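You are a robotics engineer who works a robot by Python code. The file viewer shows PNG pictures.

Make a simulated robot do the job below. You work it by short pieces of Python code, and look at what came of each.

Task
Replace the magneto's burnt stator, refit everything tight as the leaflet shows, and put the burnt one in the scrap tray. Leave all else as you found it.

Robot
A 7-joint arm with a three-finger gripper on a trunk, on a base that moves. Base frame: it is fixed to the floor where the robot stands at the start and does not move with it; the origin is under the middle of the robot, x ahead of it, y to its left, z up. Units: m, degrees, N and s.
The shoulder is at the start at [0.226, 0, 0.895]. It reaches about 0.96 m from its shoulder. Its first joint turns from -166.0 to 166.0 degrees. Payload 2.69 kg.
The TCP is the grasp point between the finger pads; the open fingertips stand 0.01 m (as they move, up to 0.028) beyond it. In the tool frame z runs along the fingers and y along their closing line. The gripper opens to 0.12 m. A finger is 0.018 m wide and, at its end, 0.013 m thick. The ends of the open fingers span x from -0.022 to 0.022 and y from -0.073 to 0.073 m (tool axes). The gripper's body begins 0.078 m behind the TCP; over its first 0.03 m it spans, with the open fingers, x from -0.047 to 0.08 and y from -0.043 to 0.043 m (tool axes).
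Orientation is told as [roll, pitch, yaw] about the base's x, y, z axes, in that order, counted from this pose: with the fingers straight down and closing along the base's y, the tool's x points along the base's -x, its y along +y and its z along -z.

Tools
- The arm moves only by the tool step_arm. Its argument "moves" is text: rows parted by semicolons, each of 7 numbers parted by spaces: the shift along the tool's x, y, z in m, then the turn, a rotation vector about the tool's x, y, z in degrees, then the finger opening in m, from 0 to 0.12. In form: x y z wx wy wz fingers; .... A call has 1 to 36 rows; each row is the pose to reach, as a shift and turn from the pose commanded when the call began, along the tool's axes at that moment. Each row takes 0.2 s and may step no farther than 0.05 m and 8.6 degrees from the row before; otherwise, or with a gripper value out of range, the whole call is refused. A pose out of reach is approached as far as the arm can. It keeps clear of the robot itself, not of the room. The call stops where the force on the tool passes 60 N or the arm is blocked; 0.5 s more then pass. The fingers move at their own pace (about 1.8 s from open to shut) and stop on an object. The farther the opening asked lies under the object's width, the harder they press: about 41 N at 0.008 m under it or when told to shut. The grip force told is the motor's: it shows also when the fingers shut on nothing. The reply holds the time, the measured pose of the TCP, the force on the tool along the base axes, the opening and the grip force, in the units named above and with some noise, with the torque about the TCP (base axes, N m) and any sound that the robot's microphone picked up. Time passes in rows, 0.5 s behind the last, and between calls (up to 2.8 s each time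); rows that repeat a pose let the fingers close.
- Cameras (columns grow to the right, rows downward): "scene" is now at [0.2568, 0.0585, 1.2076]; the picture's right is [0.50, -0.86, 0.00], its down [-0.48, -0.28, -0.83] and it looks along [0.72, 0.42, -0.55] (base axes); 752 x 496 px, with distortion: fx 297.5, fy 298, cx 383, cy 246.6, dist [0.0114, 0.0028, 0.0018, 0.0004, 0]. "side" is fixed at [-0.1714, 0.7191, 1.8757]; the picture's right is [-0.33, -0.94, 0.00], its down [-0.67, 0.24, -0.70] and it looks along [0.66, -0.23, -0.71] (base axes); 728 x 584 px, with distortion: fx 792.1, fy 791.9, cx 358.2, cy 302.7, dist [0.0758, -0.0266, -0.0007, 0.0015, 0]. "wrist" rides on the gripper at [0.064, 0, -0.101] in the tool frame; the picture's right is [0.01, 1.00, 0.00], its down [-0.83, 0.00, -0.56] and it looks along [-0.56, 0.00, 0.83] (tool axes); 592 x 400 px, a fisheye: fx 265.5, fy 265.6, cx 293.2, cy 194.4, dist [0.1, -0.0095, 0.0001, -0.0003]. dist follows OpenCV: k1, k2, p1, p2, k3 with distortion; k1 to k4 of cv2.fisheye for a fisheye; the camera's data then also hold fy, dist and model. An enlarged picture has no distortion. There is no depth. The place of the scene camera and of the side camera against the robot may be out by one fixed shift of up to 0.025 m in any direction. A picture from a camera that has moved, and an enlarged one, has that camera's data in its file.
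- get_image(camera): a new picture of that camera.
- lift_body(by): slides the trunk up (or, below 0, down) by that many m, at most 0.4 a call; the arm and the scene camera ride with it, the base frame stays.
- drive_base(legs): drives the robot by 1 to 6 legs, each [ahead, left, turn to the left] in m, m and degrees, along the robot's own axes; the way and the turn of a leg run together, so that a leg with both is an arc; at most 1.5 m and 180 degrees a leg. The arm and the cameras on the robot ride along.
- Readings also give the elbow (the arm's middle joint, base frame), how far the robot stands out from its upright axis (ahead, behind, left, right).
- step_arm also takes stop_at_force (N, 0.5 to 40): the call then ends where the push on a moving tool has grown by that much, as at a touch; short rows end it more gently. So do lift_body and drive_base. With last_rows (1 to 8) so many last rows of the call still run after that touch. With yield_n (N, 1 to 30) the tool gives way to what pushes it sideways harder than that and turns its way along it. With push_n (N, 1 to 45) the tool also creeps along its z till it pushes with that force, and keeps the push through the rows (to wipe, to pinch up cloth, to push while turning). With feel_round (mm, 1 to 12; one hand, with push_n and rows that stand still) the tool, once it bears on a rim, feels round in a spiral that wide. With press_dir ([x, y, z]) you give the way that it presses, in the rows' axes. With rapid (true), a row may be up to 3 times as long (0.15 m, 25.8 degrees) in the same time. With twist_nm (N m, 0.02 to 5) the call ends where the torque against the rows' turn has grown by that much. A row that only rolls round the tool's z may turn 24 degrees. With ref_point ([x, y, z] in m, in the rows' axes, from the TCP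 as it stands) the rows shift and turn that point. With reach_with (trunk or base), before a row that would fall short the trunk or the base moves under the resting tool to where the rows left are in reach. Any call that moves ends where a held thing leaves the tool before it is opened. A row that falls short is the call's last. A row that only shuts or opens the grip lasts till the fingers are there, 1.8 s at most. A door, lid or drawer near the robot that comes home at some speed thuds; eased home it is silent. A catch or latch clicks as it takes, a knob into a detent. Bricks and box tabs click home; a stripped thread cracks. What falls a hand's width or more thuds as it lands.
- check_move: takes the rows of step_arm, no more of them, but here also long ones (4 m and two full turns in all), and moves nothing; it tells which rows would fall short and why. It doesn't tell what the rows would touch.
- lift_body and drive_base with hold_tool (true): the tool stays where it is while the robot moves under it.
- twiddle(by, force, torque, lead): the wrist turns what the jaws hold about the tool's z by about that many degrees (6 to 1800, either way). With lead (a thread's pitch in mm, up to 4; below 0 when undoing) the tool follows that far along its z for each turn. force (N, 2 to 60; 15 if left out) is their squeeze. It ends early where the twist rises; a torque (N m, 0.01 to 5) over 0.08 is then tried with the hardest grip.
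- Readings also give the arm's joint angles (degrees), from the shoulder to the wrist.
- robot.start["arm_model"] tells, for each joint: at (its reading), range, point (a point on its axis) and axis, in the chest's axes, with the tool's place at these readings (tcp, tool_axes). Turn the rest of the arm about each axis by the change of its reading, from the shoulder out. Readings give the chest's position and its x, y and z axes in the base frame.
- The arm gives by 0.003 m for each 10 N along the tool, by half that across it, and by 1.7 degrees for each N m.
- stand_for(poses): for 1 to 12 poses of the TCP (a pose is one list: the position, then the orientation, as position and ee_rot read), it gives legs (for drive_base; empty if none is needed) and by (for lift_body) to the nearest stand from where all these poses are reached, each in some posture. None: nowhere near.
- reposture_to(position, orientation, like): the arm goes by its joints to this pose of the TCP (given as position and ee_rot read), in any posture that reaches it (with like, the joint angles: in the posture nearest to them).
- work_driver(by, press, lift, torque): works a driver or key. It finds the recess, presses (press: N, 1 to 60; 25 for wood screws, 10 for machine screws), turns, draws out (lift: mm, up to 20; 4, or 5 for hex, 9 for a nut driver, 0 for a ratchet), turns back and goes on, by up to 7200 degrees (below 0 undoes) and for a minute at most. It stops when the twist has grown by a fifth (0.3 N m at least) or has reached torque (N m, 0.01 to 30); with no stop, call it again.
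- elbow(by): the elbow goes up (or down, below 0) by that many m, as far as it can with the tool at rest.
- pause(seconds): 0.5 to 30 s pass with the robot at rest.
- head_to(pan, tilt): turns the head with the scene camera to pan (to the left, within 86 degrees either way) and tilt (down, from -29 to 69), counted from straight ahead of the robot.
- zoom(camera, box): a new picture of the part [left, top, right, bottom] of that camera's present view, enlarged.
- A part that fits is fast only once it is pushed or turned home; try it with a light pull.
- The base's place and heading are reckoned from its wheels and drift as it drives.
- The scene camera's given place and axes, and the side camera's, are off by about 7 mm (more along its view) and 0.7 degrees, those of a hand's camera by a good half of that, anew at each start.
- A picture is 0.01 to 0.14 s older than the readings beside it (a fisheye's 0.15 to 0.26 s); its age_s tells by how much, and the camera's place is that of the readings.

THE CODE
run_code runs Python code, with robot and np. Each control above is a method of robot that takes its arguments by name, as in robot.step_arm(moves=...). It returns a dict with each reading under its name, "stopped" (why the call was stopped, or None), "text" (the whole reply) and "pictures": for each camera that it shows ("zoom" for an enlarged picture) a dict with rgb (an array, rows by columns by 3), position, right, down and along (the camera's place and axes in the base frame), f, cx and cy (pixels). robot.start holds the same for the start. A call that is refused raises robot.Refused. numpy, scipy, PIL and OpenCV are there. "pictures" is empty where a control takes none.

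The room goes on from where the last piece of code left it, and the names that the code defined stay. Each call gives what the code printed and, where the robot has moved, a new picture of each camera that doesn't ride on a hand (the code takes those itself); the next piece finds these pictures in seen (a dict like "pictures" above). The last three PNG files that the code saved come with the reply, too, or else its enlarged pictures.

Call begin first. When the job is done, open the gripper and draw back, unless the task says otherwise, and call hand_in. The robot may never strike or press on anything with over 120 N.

Request:
begin()

```text
The code runs in /workdir/runs/start0.
time: 0.0
position: [0.2241, 0.3749, 1.0491]
ee_rot: [0.0, -0.1, 0.0]
force: [-0.2, 0.6, 0.5]
torque: [-0.02, 0.0, -0.02]
opening: 0.12
finger_force: 0.2
joint angles: [-29.1, 123.8, -55.7, 94.5, -49.3, 115.1, -36.3]
elbow: [0.463, 0.1663, 1.1091]
trunk travel left (down, up): [-0.472, 0.142]
robot x, y, heading: [0.005, 0.0024, 0.2]
stands out: [0.535, 0.306, 0.456, 0.306]
chest position: [0.126, -0.0005, 0.8954]
chest axes: [[1.0, 0.0, 0.0], [0.0, 1.0, 0.0], [0.0, 0.0, 1.0]]
head pan, tilt: [30.1, 33.4]
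at 0 s; pictures: scene, side
```

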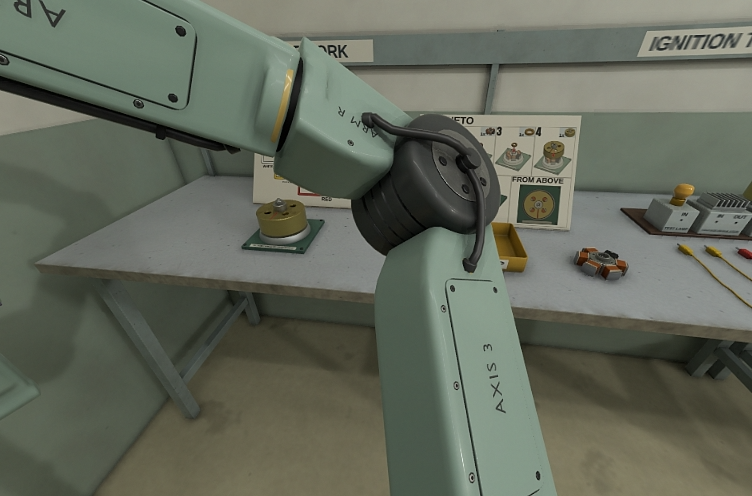

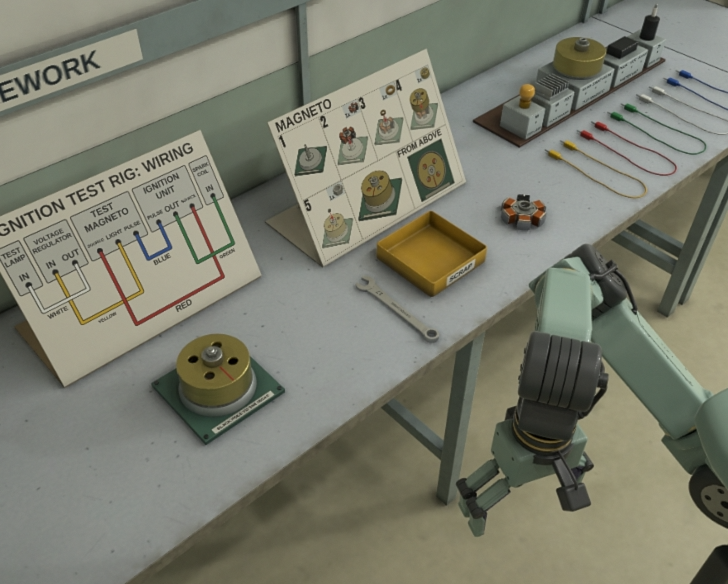

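```python
from PIL import Image
import json
print({k:v for k,v in robot.start.items() if k not in('pictures','text')})
def sv(p,name):
    Image.fromarray(np.asarray(p['rgb']).astype(np.uint8)).save(name)
def zm(cam,box,name):
    r=robot.zoom(camera=cam,box=box); p=r['pictures']['zoom']; sv(p,name); return p
p=zm('side',[255,40,475,270],'a.png')
print({k:v for k,v in p.items() if k!='rgb'}, p['rgb'].shape)
p=zm('side',[140,320,300,450],'b.png')
p=zm('side',[340,170,570,350],'c.png')
```

```text
{'stopped': None, 'time': 0.0, 'position': [0.2241, 0.3749, 1.0491], 'ee_rot': [0.0, -0.1, 0.0], 'force': [-0.2, 0.6, 0.5], 'torque': [-0.02, 0.0, -0.02], 'opening': 0.12, 'finger_force': 0.2, 'joint angles': [-29.1, 123.8, -55.7, 94.5, -49.3, 115.1, -36.3], 'elbow': [0.463, 0.1663, 1.1091], 'trunk travel left (down, up)': [-0.472, 0.142], 'robot x, y, heading': [0.005, 0.0024, 0.2], 'stands out': [0.535, 0.306, 0.456, 0.306], 'chest position': [0.126, -0.0005, 0.8954], 'chest axes': [[1.0, 0.0, 0.0], [0.0, 1.0, 0.0], [0.0, 0.0, 1.0]], 'head pan, tilt': [30.1, 33.4], 'arm_model': {'at': [-29.07, 123.76, -55.66, 94.5, -49.26, 115.06, -36.3], 'range': [[-164.0, 164.0], [-66.0, 124.0], [-147.0, 147.0], [2.0, 147.0], [-164.0, 164.0], [-115.0, 115.0], [-172.0, 172.0]], 'point': [[0.1, 0.0, 0.1], [0.1, 0.0, 0.0], [0.1785, 0.0436, 0.06], [0.3378, 0.1655, 0.2166], [0.2774, 0.243, 0.2863], [0.0986, 0.3742, 0.3901], [0.0986, 0.3742, 0.3201]], 'axis': [[0.0, 0.0, -1.0], [0.4859, -0.874, 0.0], [0.7267, 0.4039, 0.5557], [-0.127, -0.716, 0.6865], [-0.7301, 0.5359, 0.4239], [-0.5916, -0.8062, 0.0004], [-0.0006, -0.0001, -1.0]], 'slides': [False, False, False, False, False, False, False], 'tcp': [0.0985, 0.3742, 0.1547], 'tool_axes': [[-1.0, -0.0006, 0.0006], [-0.0006, 1.0, -0.0001], [-0.0006,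 -0.0001, -1.0]]}}
{'position': array([-0.1714,  0.7191,  1.8757]), 'right': array([-0.3332, -0.9429,  0.    ]), 'down': array([-0.6703,  0.2369, -0.7032]), 'along': array([ 0.6631, -0.2343, -0.7109]), 'f': 2019.6, 'cx': 346.9, 'cy': 664.2, 'age_s': 0.038} (581, 728, 3)
at 0 s; pictures: a.png, b.png, c.png
```

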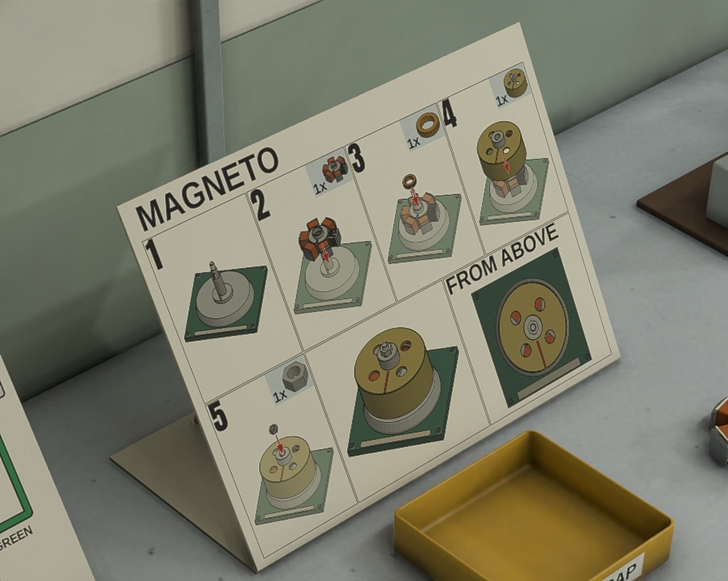

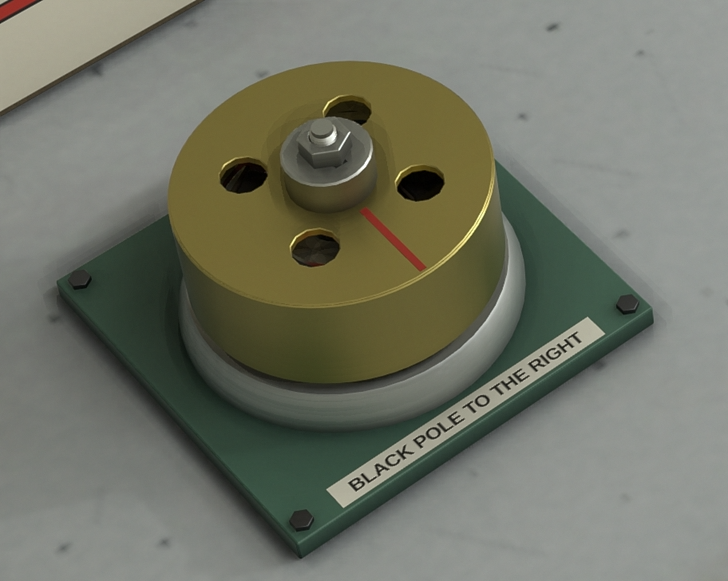

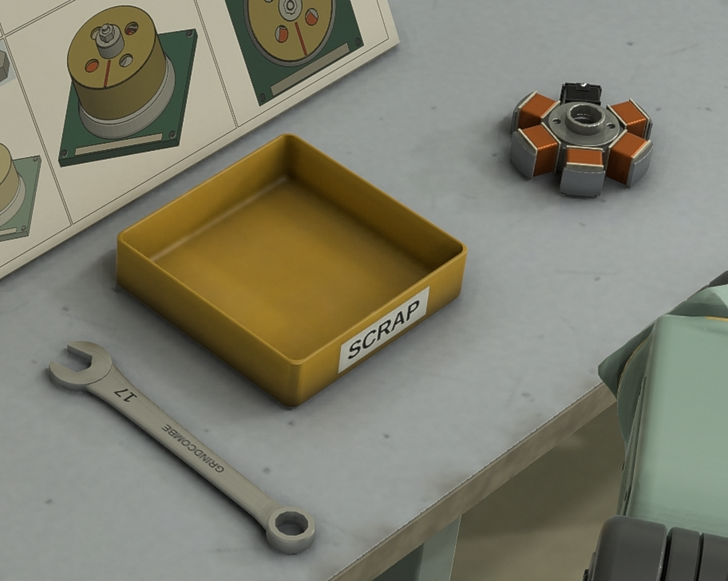

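```python
p=zm('side',[300,85,400,185],'a.png')
p=zm('side',[365,55,455,155],'b.png')
p=zm('side',[345,135,470,235],'c.png')
```

```text
at 0 s; pictures: a.png, b.png, c.png
```

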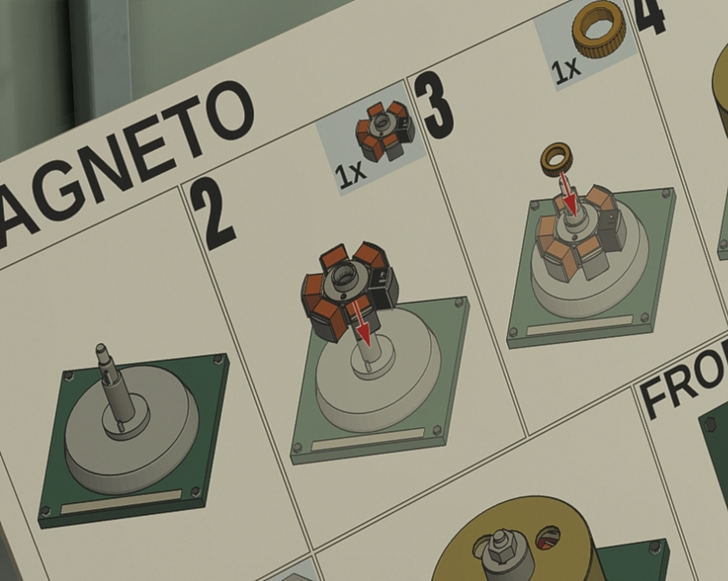

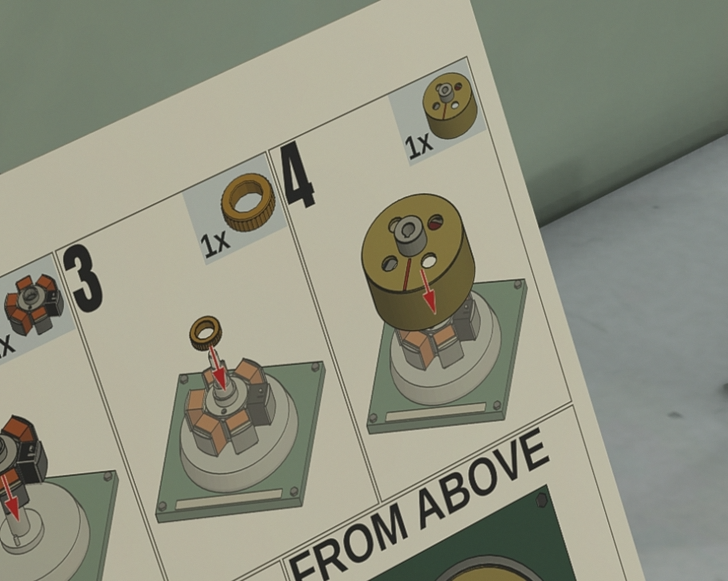

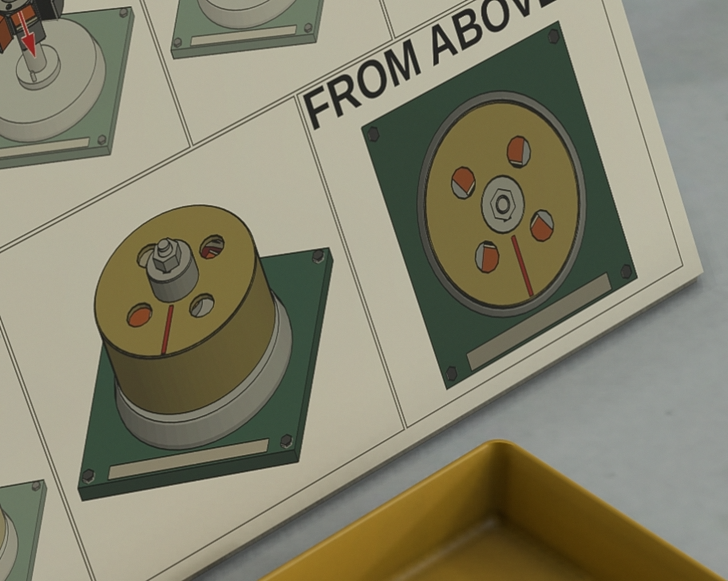

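```python
import cv2
from scipy.spatial.transform import Rotation as Rot
np.set_printoptions(precision=4,suppress=True,linewidth=150)
S0=robot.start['pictures']
for k,v in S0.items(): print(k,{a:b for a,b in v.items() if a!='rgb'})
def ray(p,u,v):
    f=p['f']; fy=p.get('fy',f); K=np.array([[f,0,p['cx']],[0,fy,p['cy']],[0,0,1.]])
    pt=np.array([[[u,v]]],float)
    d=p.get('dist',None)
    if d is None: x,y=(u-p['cx'])/f,(v-p['cy'])/fy
    elif 'fish' in str(p.get('model','')): x,y=cv2.fisheye.undistortPoints(pt,K,np.array(d,float))[0,0]
    else: x,y=cv2.undistortPoints(pt,K,np.array(d,float))[0,0]
    r=np.array(p['right'])*x+np.array(p['down'])*y+np.array(p['along'])
    return np.array(p['position'],float), r/np.linalg.norm(r)
def proj(p,P):
    P=np.atleast_2d(np.array(P,float))-np.array(p['position'])
    Q=np.stack([P@np.array(p['right']),P@np.array(p['down']),P@np.array(p['along'])],1)
    f=p['f']; fy=p.get('fy',f); K=np.array([[f,0,p['cx']],[0,fy,p['cy']],[0,0,1.]])
    d=p.get('dist',None)
    if d is None: return np.stack([Q[:,0]/Q[:,2]*f+p['cx'],Q[:,1]/Q[:,2]*fy+p['cy']],1)
    if 'fish' in str(p.get('model','')): return cv2.fisheye.projectPoints(Q[None],np.zeros(3),np.zeros(3),K,np.array(d,float))[0][0]
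    return cv2.projectPoints(Q,np.zeros(3),np.zeros(3),K,np.array(d,float))[0][:,0]
def tri(*rays):
    A=np.zeros((3,3));b=np.zeros(3)
    for o,d in rays:
        M=np.eye(3)-np.outer(d,d);A+=M;b+=M@o
    X=np.linalg.solve(A,b)
    return X,[float(np.linalg.norm(np.cross(X-o,d))) for o,d in rays]
def onz(p,u,v,z):
    o,d=ray(p,u,v); return o+d*(z-o[2])/d[2]
sc,sd=S0['scene'],S0['side']
for n,a,b in [('nut',(279,200),(212,349)),('baseFL',(242,247),(206,442)),('baseFR',(304,252),(286,391)),('stator',(601,257),(525,203)),('trayFR',(527,257),(486,248)),('yellowclip',(680,245),(547,152)),('lamp',(684,188),(527,90))]:
    print(n,tri(ray(sc,*a),ray(sd,*b)))
```

```text
scene {'position': array([0.2568, 0.0585, 1.2076]), 'right': array([ 0.5022, -0.8647,  0.    ]), 'down': array([-0.476 , -0.2765, -0.8348]), 'along': array([ 0.7219,  0.4193, -0.5505]), 'f': 297.5, 'cx': 383.0, 'cy': 246.6, 'fy': 298.0, 'dist': array([0.0114, 0.0028, 0.0018, 0.0004, 0.    ]), 'model': 'radial', 'age_s': 0.048}
wrist {'position': array([0.1603, 0.3732, 1.1503]), 'right': array([-0.0054,  1.    , -0.0005]), 'down': array([0.8313, 0.0047, 0.5556]), 'along': array([ 0.5556,  0.0026, -0.8314]), 'f': 265.5, 'cx': 293.2, 'cy': 194.4, 'fy': 265.6, 'dist': array([ 0.1   , -0.0095,  0.0001, -0.0003]), 'model': 'fisheye', 'age_s': 0.188}
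side {'position': array([-0.1714,  0.7191,  1.8757]), 'right': array([-0.3332, -0.9429,  0.    ]), 'down': array([-0.6703,  0.2369, -0.7032]), 'along': array([ 0.6631, -0.2343, -0.7109]), 'f': 792.1, 'cx': 358.2, 'cy': 302.7, 'fy': 791.9, 'dist': array([ 0.0758, -0.0266, -0.0007,  0.0015,  0.    ]), 'model': 'radial', 'age_s': 0.038}
nut (array([0.7406, 0.6565, 0.8781]), [0.002074795270923364, 0.002074795270923535])
baseFL (array([0.6323, 0.7028, 0.7779]), [0.0012963682884024658, 0.0012963682884027236])
baseFR (array([0.6951, 0.5482, 0.7758]), [0.0032851765382177784, 0.0032851765382180048])
stator (array([ 1.0159, -0.0927,  0.791 ]), [0.007161041974055528, 0.007161041974055696])
trayFR (array([0.902 , 0.0584, 0.8031]), [0.009979677326592216, 0.009979677326592419])
yellowclip (array([ 1.2   , -0.2613,  0.7735]), [0.017778195463065253, 0.017778195463065336])
lamp (array([ 1.2923, -0.2351,  0.892 ]), [0.01622486120429482, 0.016224861204294803])
at 0 s; pictures: none, as the robot has not moved
```

```python
for uv in [(135,578),(300,458),(480,328),(700,170)]:
    print(onz(sd,*uv,0.77))
for uv in [(37,264),(370,291),(750,333)]:
    print(onz(sc,*uv,0.77))
def img(cam,name=None):
    p=robot.get_image(camera=cam)['pictures'][cam]
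    if name: sv(p,name)
    return p
r=robot.head_to(pan=-40,tilt=35); a=img('scene','a.png')
r=robot.head_to(pan=80,tilt=45); a=img('scene','b.png')
r=robot.head_to(pan=0,tilt=35)
w=img('wrist','c.png')
print(r['text'])
```

```text
[0.4389 0.8465 0.77  ]
[0.5537 0.5643 0.77  ]
[0.7191 0.1592 0.77  ]
[ 1.0033 -0.5324  0.77  ]
[0.3465 1.0795 0.77  ]
[0.6648 0.3282 0.77  ]
[ 0.9221 -0.3307  0.77  ]
time: 6.2
position: [0.2241, 0.3749, 1.0491]
ee_rot: [0.0, -0.1, 0.0]
force: [0.7, -0.3, 0.4]
torque: [0.03, 0.0, 0.04]
opening: 0.12
finger_force: 0.0
joint angles: [-29.1, 123.8, -55.7, 94.5, -49.3, 115.1, -36.3]
elbow: [0.463, 0.1663, 1.1091]
trunk travel left (down, up): [-0.472, 0.142]
robot x, y, heading: [0.005, 0.0024, 0.2]
stands out: [0.535, 0.306, 0.456, 0.306]
chest position: [0.126, -0.0005, 0.8954]
chest axes: [[1.0, 0.0, 0.0], [0.0, 1.0, 0.0], [0.0, 0.0, 1.0]]
head pan, tilt: [0.0, 34.9]
at 6 s; pictures: scene, side, a.png, b.png, c.png
```

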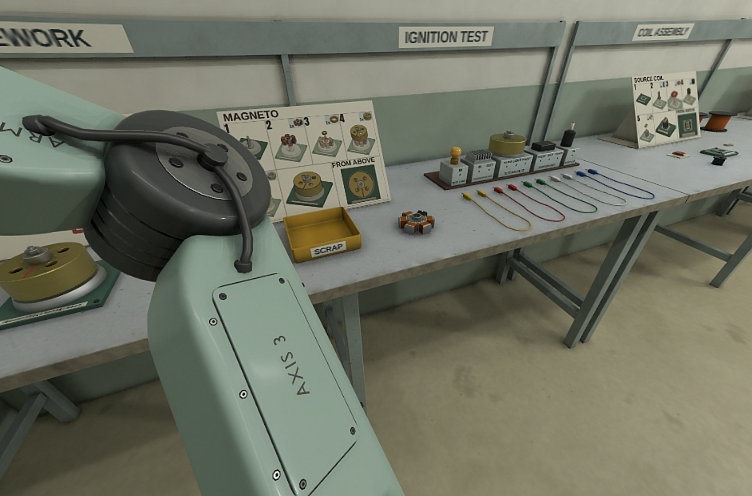

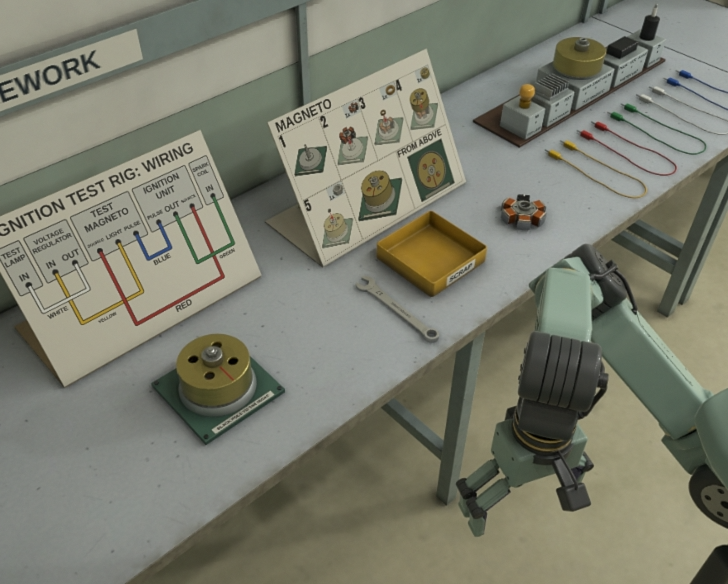

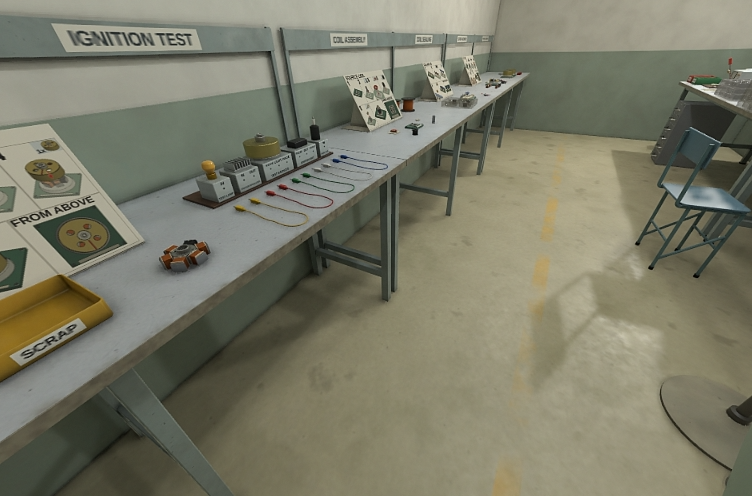

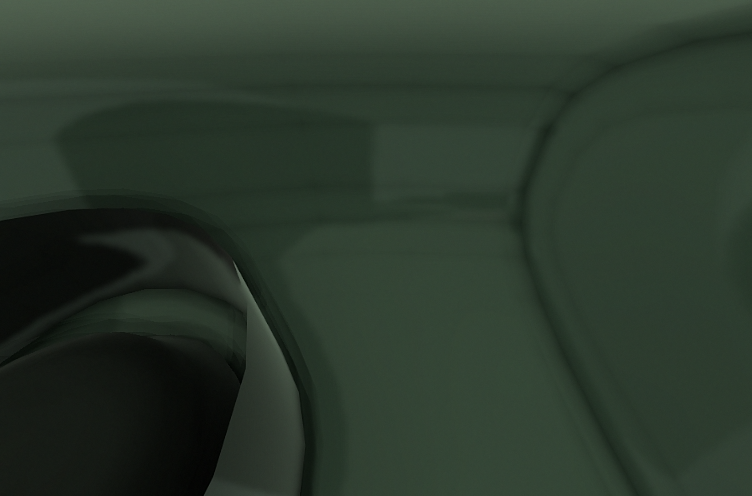

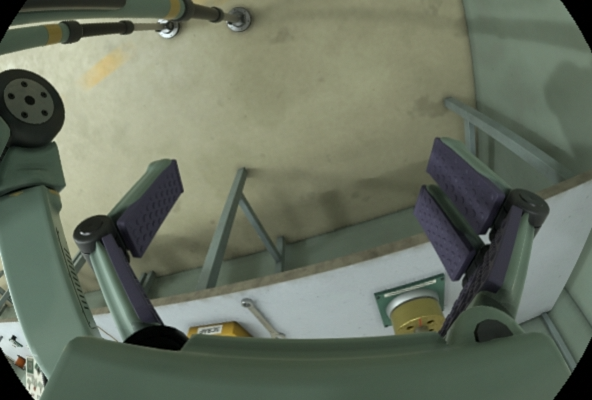

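```python
def show(r,keys=('time','position','ee_rot','force','torque','opening','finger_force','joint angles','elbow','stopped')):
    print({k:r.get(k) for k in keys})
r=robot.lift_body(by=0.10); show(r)
r=robot.drive_base(legs=[[0,0,22.0],[0.32,0,0]]); print(r['text'])
```

```text
{'time': 7.9, 'position': [0.2245, 0.3746, 1.1481], 'ee_rot': [0.0, 0.0, 0.0], 'force': [-0.2, -0.2, 0.4], 'torque': [0.0, -0.01, 0.03], 'opening': 0.12, 'finger_force': 0.1, 'joint angles': [-29.0, 123.7, -55.7, 94.6, -49.3, 115.0, -36.3], 'elbow': [0.4632, 0.1659, 1.2127], 'stopped': None}
time: 11.4
position: [0.3599, 0.5514, 1.1486]
ee_rot: [0.1, 0.1, 22.3]
force: [0.1, -1.2, 0.9]
torque: [0.04, -0.01, 0.06]
opening: 0.12
finger_force: 0.1
joint angles: [-29.0, 123.8, -55.6, 94.5, -49.2, 115.0, -36.3]
elbow: [0.6613, 0.4468, 1.2125]
trunk travel left (down, up): [-0.571, 0.042]
robot x, y, heading: [0.2978, 0.1166, 22.2]
stands out: [0.535, 0.306, 0.456, 0.306]
chest position: [0.4115, 0.1676, 0.9943]
chest axes: [[0.926, 0.3776, 0.0003], [-0.3776, 0.926, 0.0], [-0.0003, -0.0001, 1.0]]
head pan, tilt: [0.0, 34.9]
at 11 s; pictures: scene, side
```

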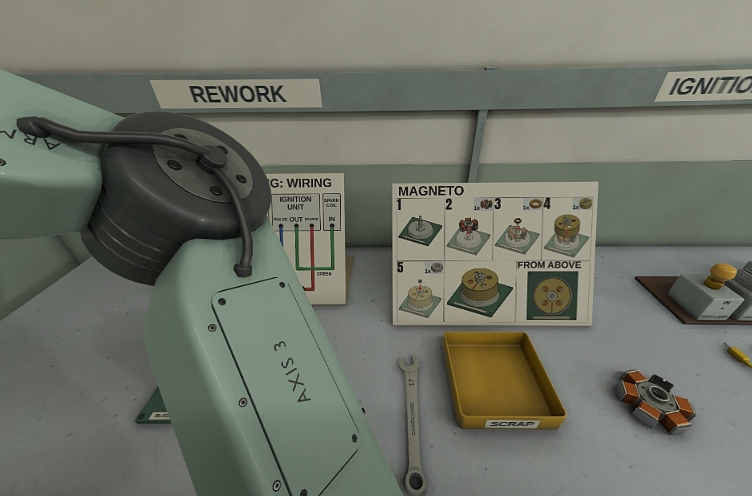

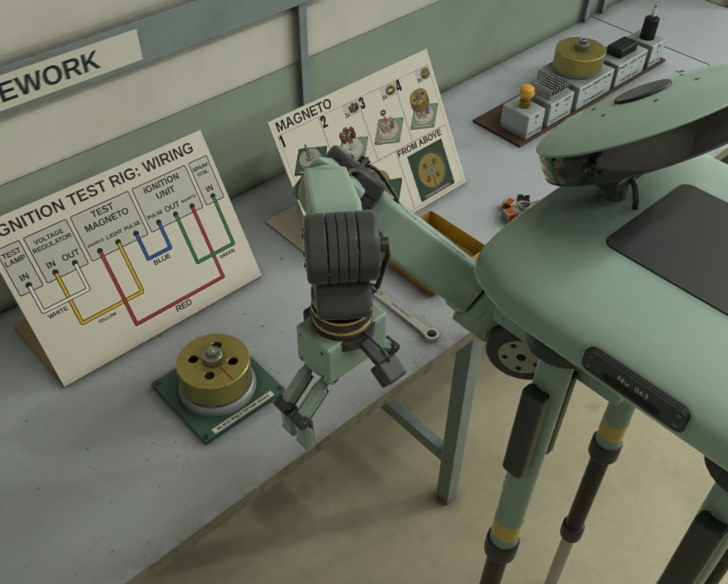

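```python
p=zm('scene',[385,178,605,330],'a.png')
p=zm('scene',[388,195,498,265],'b.png')
p=zm('scene',[600,350,720,445],'c.png')
```

```text
at 11 s; pictures: a.png, b.png, c.png
```

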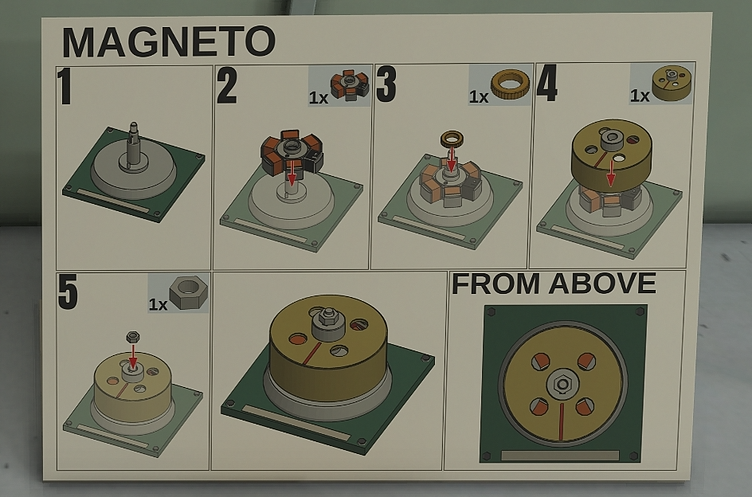

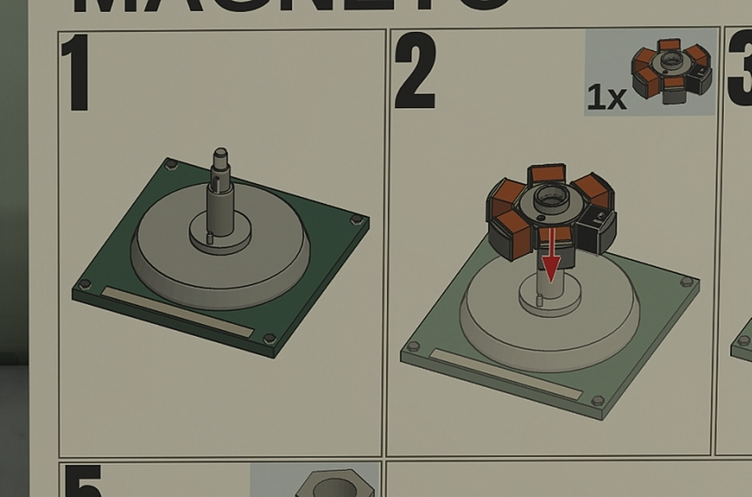

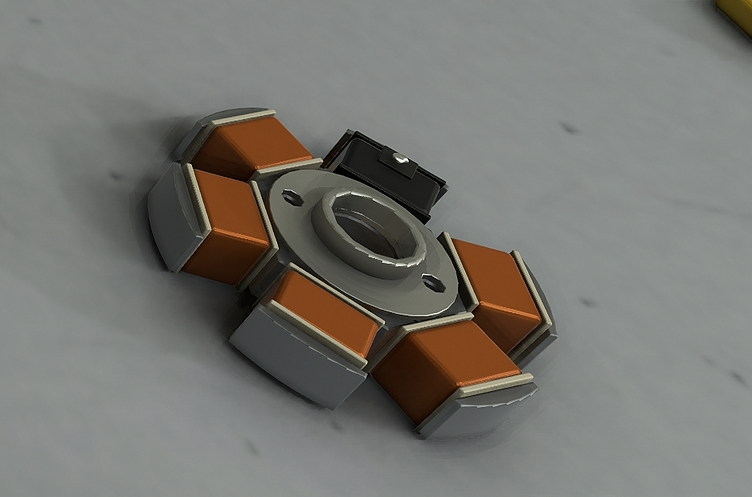

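```python
H=22.2
B=Rot.from_euler('z',H,degrees=True).as_matrix()
R0=np.diag([-1.,1,-1])
def b2w(p): return B@np.array(p,float)
def w2b(p): return B.T@np.array(p,float)
def Rof(e): return Rot.from_euler('xyz',e,degrees=True).as_matrix()@R0
def Rb(yaw,pitch=0,roll=0): return B@Rot.from_euler('xyz',[roll,pitch,yaw],degrees=True).as_matrix()@R0
def eul(R): return Rot.from_matrix(R@R0).as_euler('xyz',degrees=True)
def eulb(R): return Rot.from_matrix(B.T@R@R0).as_euler('xyz',degrees=True)
ST={'r':r,'op':0.12}
def upd(r):
    ST['r']=r; return r
def cur():
    r=ST['r']; return np.array(r['position'],float),Rof(r['ee_rot'])
def rep(r=None,tag=''):
    r=r or ST['r']
    R=Rof(r['ee_rot'])
    print(tag,'t',r['time'],'P',w2b(r['position']),'E',np.round(eulb(R),1),'F',np.round(w2b(r['force']),1),'T',np.round(w2b(r['torque']),2),'op',r['opening'],'ff',r['finger_force'],'q',r['joint angles'],'stop',r['stopped'])
    ex=[l for l in r['text'].split('\n') if l.split(':')[0] not in ('time','position','ee_rot','force','torque','opening','finger_force','joint angles','elbow','trunk travel left (down, up)','robot x, y, heading','stands out','chest position','chest axes','head pan, tilt')]
    if ex: print('   ',ex)
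def fmt(rows): return '; '.join(' '.join('%.5f'%x for x in row) for row in rows)
def rows_to(P,R,op,ds=0.03,da=6,P0=None,R0_=None,n=None):
    p0,Rc=cur()
    if P0 is not None: p0,Rc=P0,R0_
    d=Rc.T@(P-p0); w=Rot.from_matrix(Rc.T@R).as_rotvec(degrees=True)
    n=n or max(1,int(np.ceil(max(np.linalg.norm(d)/ds,np.linalg.norm(w)/da))))
    return [list(d*(i/n))+list(w*(i/n))+[op] for i in range(1,n+1)]
def go(pb,yaw=None,op=None,pitch=0,roll=0,ds=0.03,da=6,R=None,q=True,**kw):
    if op is None: op=ST['op']
    ST['op']=op
    if R is None: R=Rb(yaw,pitch,roll) if yaw is not None else cur()[1]
    P=b2w(pb)
    while True:
        rows=rows_to(P,R,op,ds,da)
        r=upd(robot.step_arm(moves=fmt(rows[:36]),**kw))
        if len(rows)<=36 or r['stopped']: break
    if q: rep(r)
    return r
def chk(pb,yaw,pitch=0,roll=0):
    rows=rows_to(b2w(pb),Rb(yaw,pitch,roll),0.12,0.05,8)
    print(robot.check_move(moves=fmt(rows[-36:]))['text'])
rep(r)
print('magneto',w2b([0.7406,0.6565,0.878]),'stator',w2b([1.0159,-0.0927,0.791]))
print('shoulder',w2b(np.array(r['chest position']))+[0.1,0,0])
chk([0.90,0.33,1.03],0)
chk([0.90,0.33,0.80],0)
chk([0.90,-0.46,0.80],0)
```

```text
t 11.4 P [0.5416 0.3745 1.1486] E [0.1 0.1 0.1] F [-0.4 -1.1  0.9] T [ 0.03 -0.02  0.06] op 0.12 ff 0.1 q [-29.0, 123.8, -55.6, 94.5, -49.2, 115.0, -36.3] stop None
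magneto [0.9338 0.328  0.878 ] stator [ 0.9056 -0.4697  0.791 ]
shoulder [ 0.5443 -0.0003  0.9943]
every row is in reach
every row is in reach
would fall short: row 4, 5, 6, 7, 8, 9, 10, 11, 12, 13, 14, 15, 16, 17, 18, 19, 20 (row 4: the arm would meet the robot's body; short by 0.009 m and 0.0 degrees; another posture of the arm reaches the last pose; with reach_with the robot looks for a place from which the rows are in reach)
at 11 s; pictures: scene, side
```

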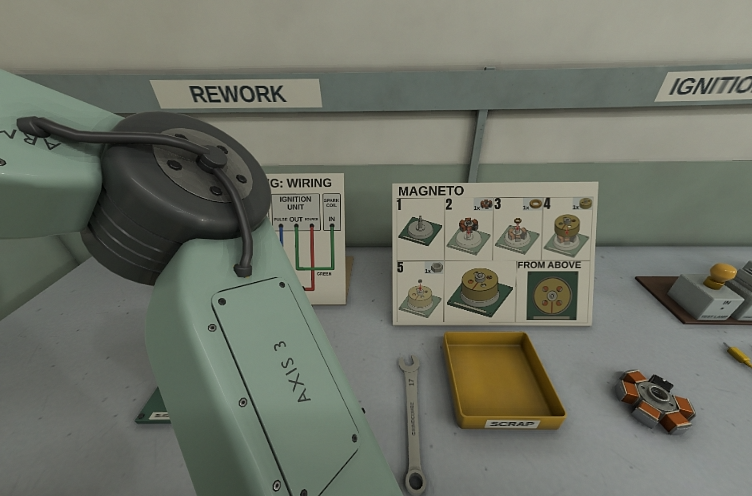

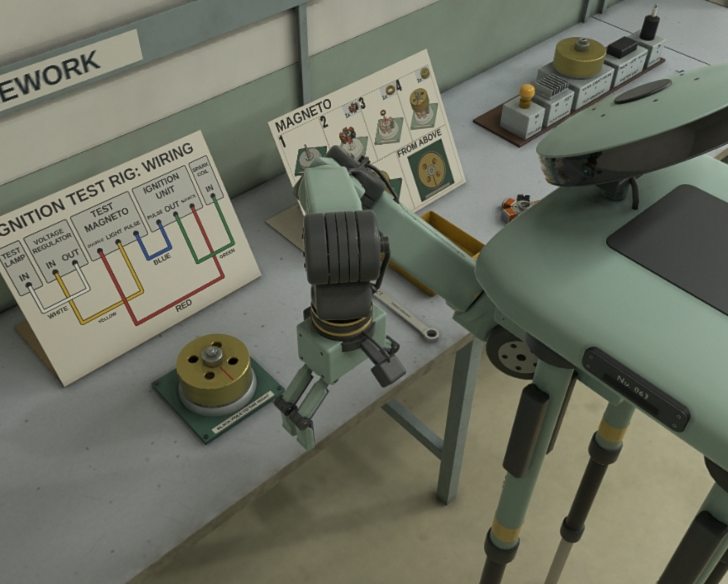

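```python
r=go([0.88,0.33,1.05],0)
r=go([0.92,0.33,0.98],0)
print(w2b(r['elbow']))
r=upd(robot.head_to(pan=28,tilt=45))
w1=img('wrist','a.png')
```

```text
t 14.3 P [0.8817 0.3281 1.0515] E [0.1 0.2 0.1] F [-0.9  0.8  0.4] T [-0.04 -0.02  0.  ] op 0.12 ff 0.1 q [6.5, 112.5, -66.8, 91.2, -65.2, 110.8, -86.0] stop None
    ["joints allow a turn about the tool's z of: [260.0, -80.0]"]
 t 16.0 P [0.9171 0.3299 0.9783] E [-0.2 -0.3  0. ] F [-1.  -0.  -0.9] T [ 0.   -0.02  0.01] op 0.12 ff 0.0 q [7.8, 106.6, -72.6, 93.5, -72.1, 105.7, -89.4] stop None
    ["joints allow a turn about the tool's z of: [270.0, -80.0]"]
[ 0.8884 -0.0136  1.1084]
at 17 s; pictures: scene, side, a.png
```

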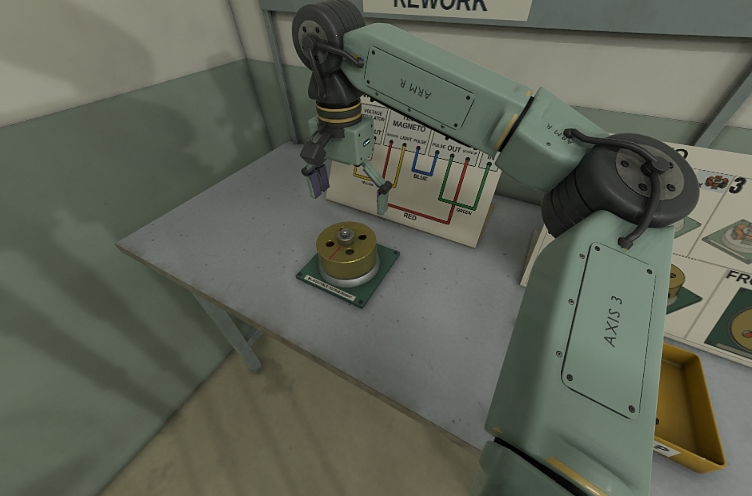

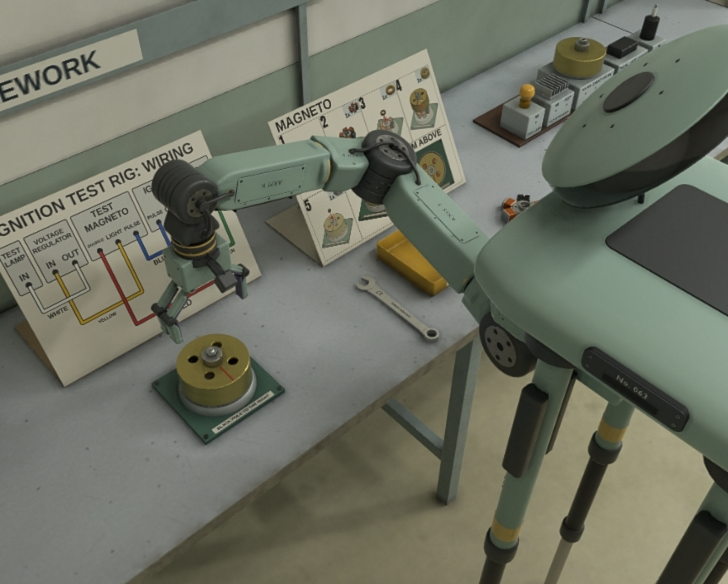

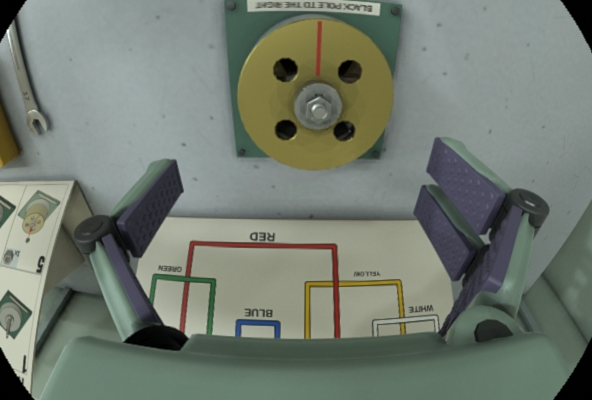

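```python
for i in range(5):
    r=upd(robot.pause(seconds=0.5)); rep(r)
print(r['text'])
p=zm('wrist',[215,0,415,175],'a.png')
print({k:v for k,v in p.items() if k!='rgb'},p['rgb'].shape)
p2=zm('wrist',[268,72,368,140],'b.png')
print({k:v for k,v in p2.items() if k!='rgb'},p2['rgb'].shape)
print({k:v for k,v in w1.items() if k!='rgb'})
rr=robot.get_image(camera='wrist'); print(rr.keys()); print(rr['text'])
```

```text
t 17.9 P [0.9171 0.3299 0.9783] E [-0.2 -0.3  0. ] F [-0.1  0.5 -0.4] T [-0.02 -0.04  0.01] op 0.12 ff 0.1 q [7.8, 106.6, -72.6, 93.4, -72.1, 105.7, -89.4] stop None
    ['mean force: [0.07, 0.08, 0.35]']
 t 18.4 P [0.9171 0.3299 0.9783] E [-0.2 -0.3  0. ] F [-0.3  0.5  0.5] T [-0.01 -0.03 -0.01] op 0.12 ff 0.0 q [7.8, 106.6, -72.6, 93.4, -72.1, 105.7, -89.4] stop None
    ['mean force: [0.03, 0.04, -0.06]']
 t 18.9 P [0.9171 0.3299 0.9783] E [-0.2 -0.3  0. ] F [-0.3  0.6  0.1] T [ 0.02 -0.04 -0.01] op 0.12 ff 0.1 q [7.8, 106.6, -72.6, 93.4, -72.1, 105.7, -89.4] stop None
    ['mean force: [0.22, 0.01, -0.18]']
 t 19.4 P [0.9171 0.3299 0.9783] E [-0.2 -0.3  0. ] F [ 0.7 -0.8  0. ] T [-0.03 -0.01 -0.01] op 0.12 ff 0.1 q [7.8, 106.6, -72.6, 93.4, -72.1, 105.7, -89.4] stop None
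    ['mean force: [0.13, 0.0, -0.29]']
 t 19.9 P [0.9171 0.3299 0.9783] E [-0.2 -0.3  0. ] F [0. 0. 0.] T [ 0.01 -0.    0.  ] op 0.12 ff 0.0 q [7.8, 106.6, -72.6, 93.4, -72.1, 105.7, -89.4] stop None
    ['mean force: [-0.2, -0.05, 0.07]']
time: 19.9
position: [0.7245, 0.652, 0.9783]
ee_rot: [-0.2, -0.3, 22.2]
force: [0.0, 0.0, 0.0]
mean force: [-0.2, -0.05, 0.07]
torque: [0.01, 0.0, 0.0]
opening: 0.12
finger_force: 0.0
joint angles: [7.8, 106.6, -72.6, 93.4, -72.1, 105.7, -89.4]
elbow: [0.8277, 0.3231, 1.1084]
trunk travel left (down, up): [-0.571, 0.042]
robot x, y, heading: [0.2969, 0.117, 22.3]
stands out: [0.66, 0.306, 0.412, 0.306]
chest position: [0.4114, 0.1684, 0.9946]
chest axes: [[0.926, 0.3776, 0.0], [-0.3776, 0.926, 0.0], [0.0, 0.0, 1.0]]
head pan, tilt: [27.9, 45.0]
{'position': array([0.6659, 0.629 , 1.0792]), 'right': array([-0.3802,  0.9249, -0.002 ]), 'down': array([0.7659, 0.3161, 0.5598]), 'along': array([ 0.5184,  0.2113, -0.8286]), 'f': 651.4, 'cx': 225.9, 'cy': 611.6, 'age_s': 0.176} (592, 592, 3)
{'position': array([0.6659, 0.629 , 1.0792]), 'right': array([-0.3802,  0.9249, -0.002 ]), 'down': array([0.7659, 0.3161, 0.5598]), 'along': array([ 0.5184,  0.2113, -0.8286]), 'f': 1469.0, 'cx': 146.8, 'cy': 811.7, 'age_s': 0.176} (592, 592, 3)
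{'position': array([0.6659, 0.629 , 1.0792]), 'right': array([-0.3802,  0.9249, -0.002 ]), 'down': array([0.7659, 0.3161, 0.5598]), 'along': array([ 0.5184,  0.2113, -0.8286]), 'f': 265.5, 'cx': 293.2, 'cy': 194.4, 'fy': 265.6, 'dist': array([ 0.1   , -0.0095,  0.0001, -0.0003]), 'model': 'fisheye', 'age_s': 0.168}
dict_keys(['stopped', 'text', 'taken', 'pictures'])
taken
at 20 s; pictures: scene, side, a.png, b.png
```

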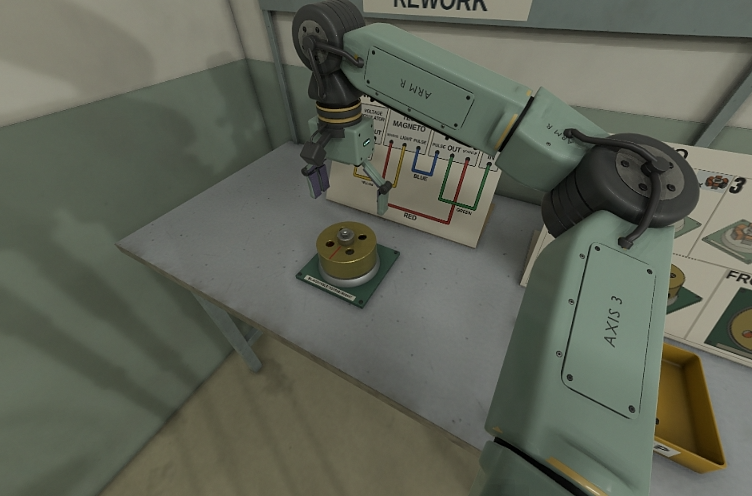

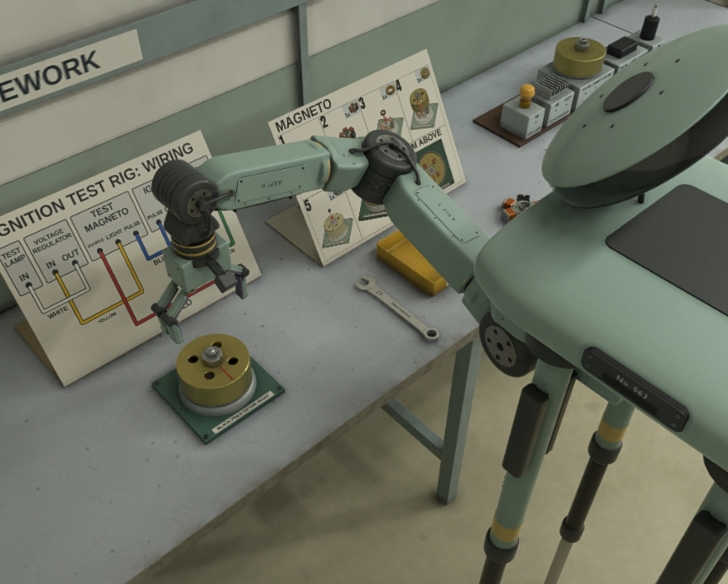

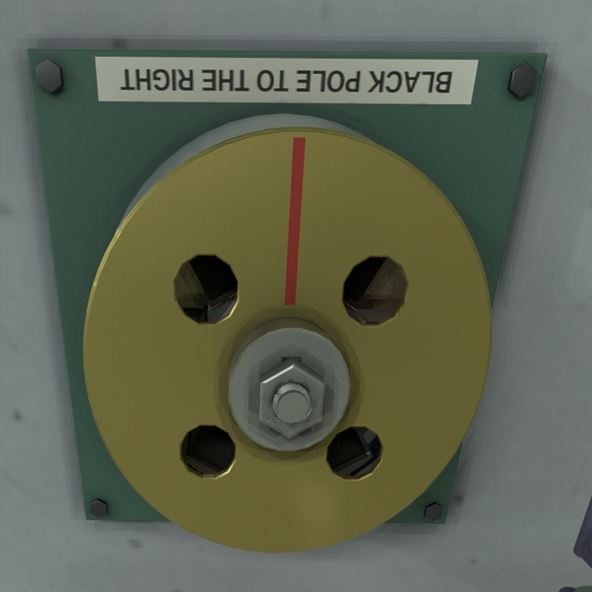

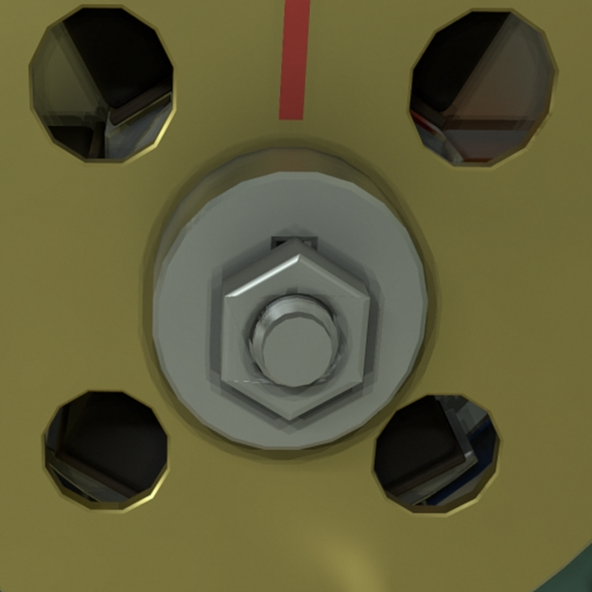

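```python
def gop(pb,yaw=None,op=None,tol=0.0004,n=3,R=None,q=True,**kw):
    if R is None: R=Rb(yaw,kw.pop('pitch',0),kw.pop('roll',0)) if yaw is not None else cur()[1]
    r=go(pb,op=op,R=R,q=False,**kw)
    for i in range(n):
        e=np.linalg.norm(w2b(r['position'])-np.array(pb)); a=np.linalg.norm(Rot.from_matrix(cur()[1].T@R).as_rotvec(degrees=True))
        if q>1: print('  err',w2b(r['position'])-np.array(pb),round(a,2))
        if r['stopped'] or (e<tol and a<0.25): break
        r=go(pb,op=op,R=R,q=False)
    if q: rep(r)
    return r
def zoomat(P,half=60,name=None,cam='wrist',full=None):
    full=full or img(cam)
    u,v=proj(full,b2w(P))[0]; h,w=full['rgb'].shape[:2]
    box=[int(max(0,u-half)),int(max(0,v-half)),int(min(w,u+half)),int(min(h,v+half))]
    p=robot.zoom(camera=cam,box=box)['pictures']['zoom']
    if name: sv(p,name)
    p['tcp']=cur()
    return p
CAL=[]
M0=np.array([0.927,0.345,0.86])
def calshot(name=None):
    upd(robot.pause(seconds=0.5))
    p=zoomat(M0,95,name); CAL.append(p); return p
print(w2b(onz(p2,293,348,0.878)))
gop([0.93,0.345,0.95],0,q=2); calshot('a.png')
gop([0.93,0.345,0.95],-90,q=2); calshot('b.png')
gop([0.93,0.345,0.95],-180,q=2); calshot('c.png')
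```

```text
[0.9138 0.3504 0.878 ]
  err [0.0017 0.0018 0.0013] 0.0
  err [-0.0001 -0.0007  0.0007] 0.1
  err [ 0.0003 -0.0005 -0.0001] 0.1
 t 22.4 P [0.9293 0.3444 0.9503] E [-0.2 -0.2  0. ] F [-0.8 -0.   0.2] T [0.02 0.   0.04] op 0.12 ff 0.1 q [6.2, 105.6, -76.7, 91.8, -73.7, 102.5, -90.8] stop None
    ["joints allow a turn about the tool's z of: [270.0, -80.0]"]
  err [ 0.      0.0021 -0.001 ] 0.33
  err [ 0.0004 -0.0013  0.0008] 0.25
  err [ 0.0005 -0.0001 -0.0012] 0.58
 t 27.8 P [0.9295 0.3442 0.952 ] E [  0.4   0.1 -90. ] F [ 0.1  0.5 -0.3] T [-0.03 -0.01 -0.03] op 0.12 ff 0.1 q [7.7, 111.9, -82.2, 92.1, -68.1, 96.3, -2.7] stop None
    ["joints allow a turn about the tool's z of: [180.0, -170.0]"]
  err [ 0.0003  0.0008 -0.0008] 0.47
  err [-0.0011 -0.0003 -0.0004] 0.28
  err [0.0006 0.0006 0.0016] 0.28
 t 33.3 P [0.9312 0.3449 0.949 ] E [  0.1  -0.2 179.8] F [ 0.9 -0.2  0.2] T [ 0.03 -0.02 -0.03] op 0.12 ff 0.1 q [7.4, 112.0, -82.9, 91.6, -67.5, 96.2, 86.9] stop None
    ["joints allow a turn about the tool's z of: [90.0, -260.0]"]
at 34 s; pictures: scene, side, a.png, b.png, c.png
```

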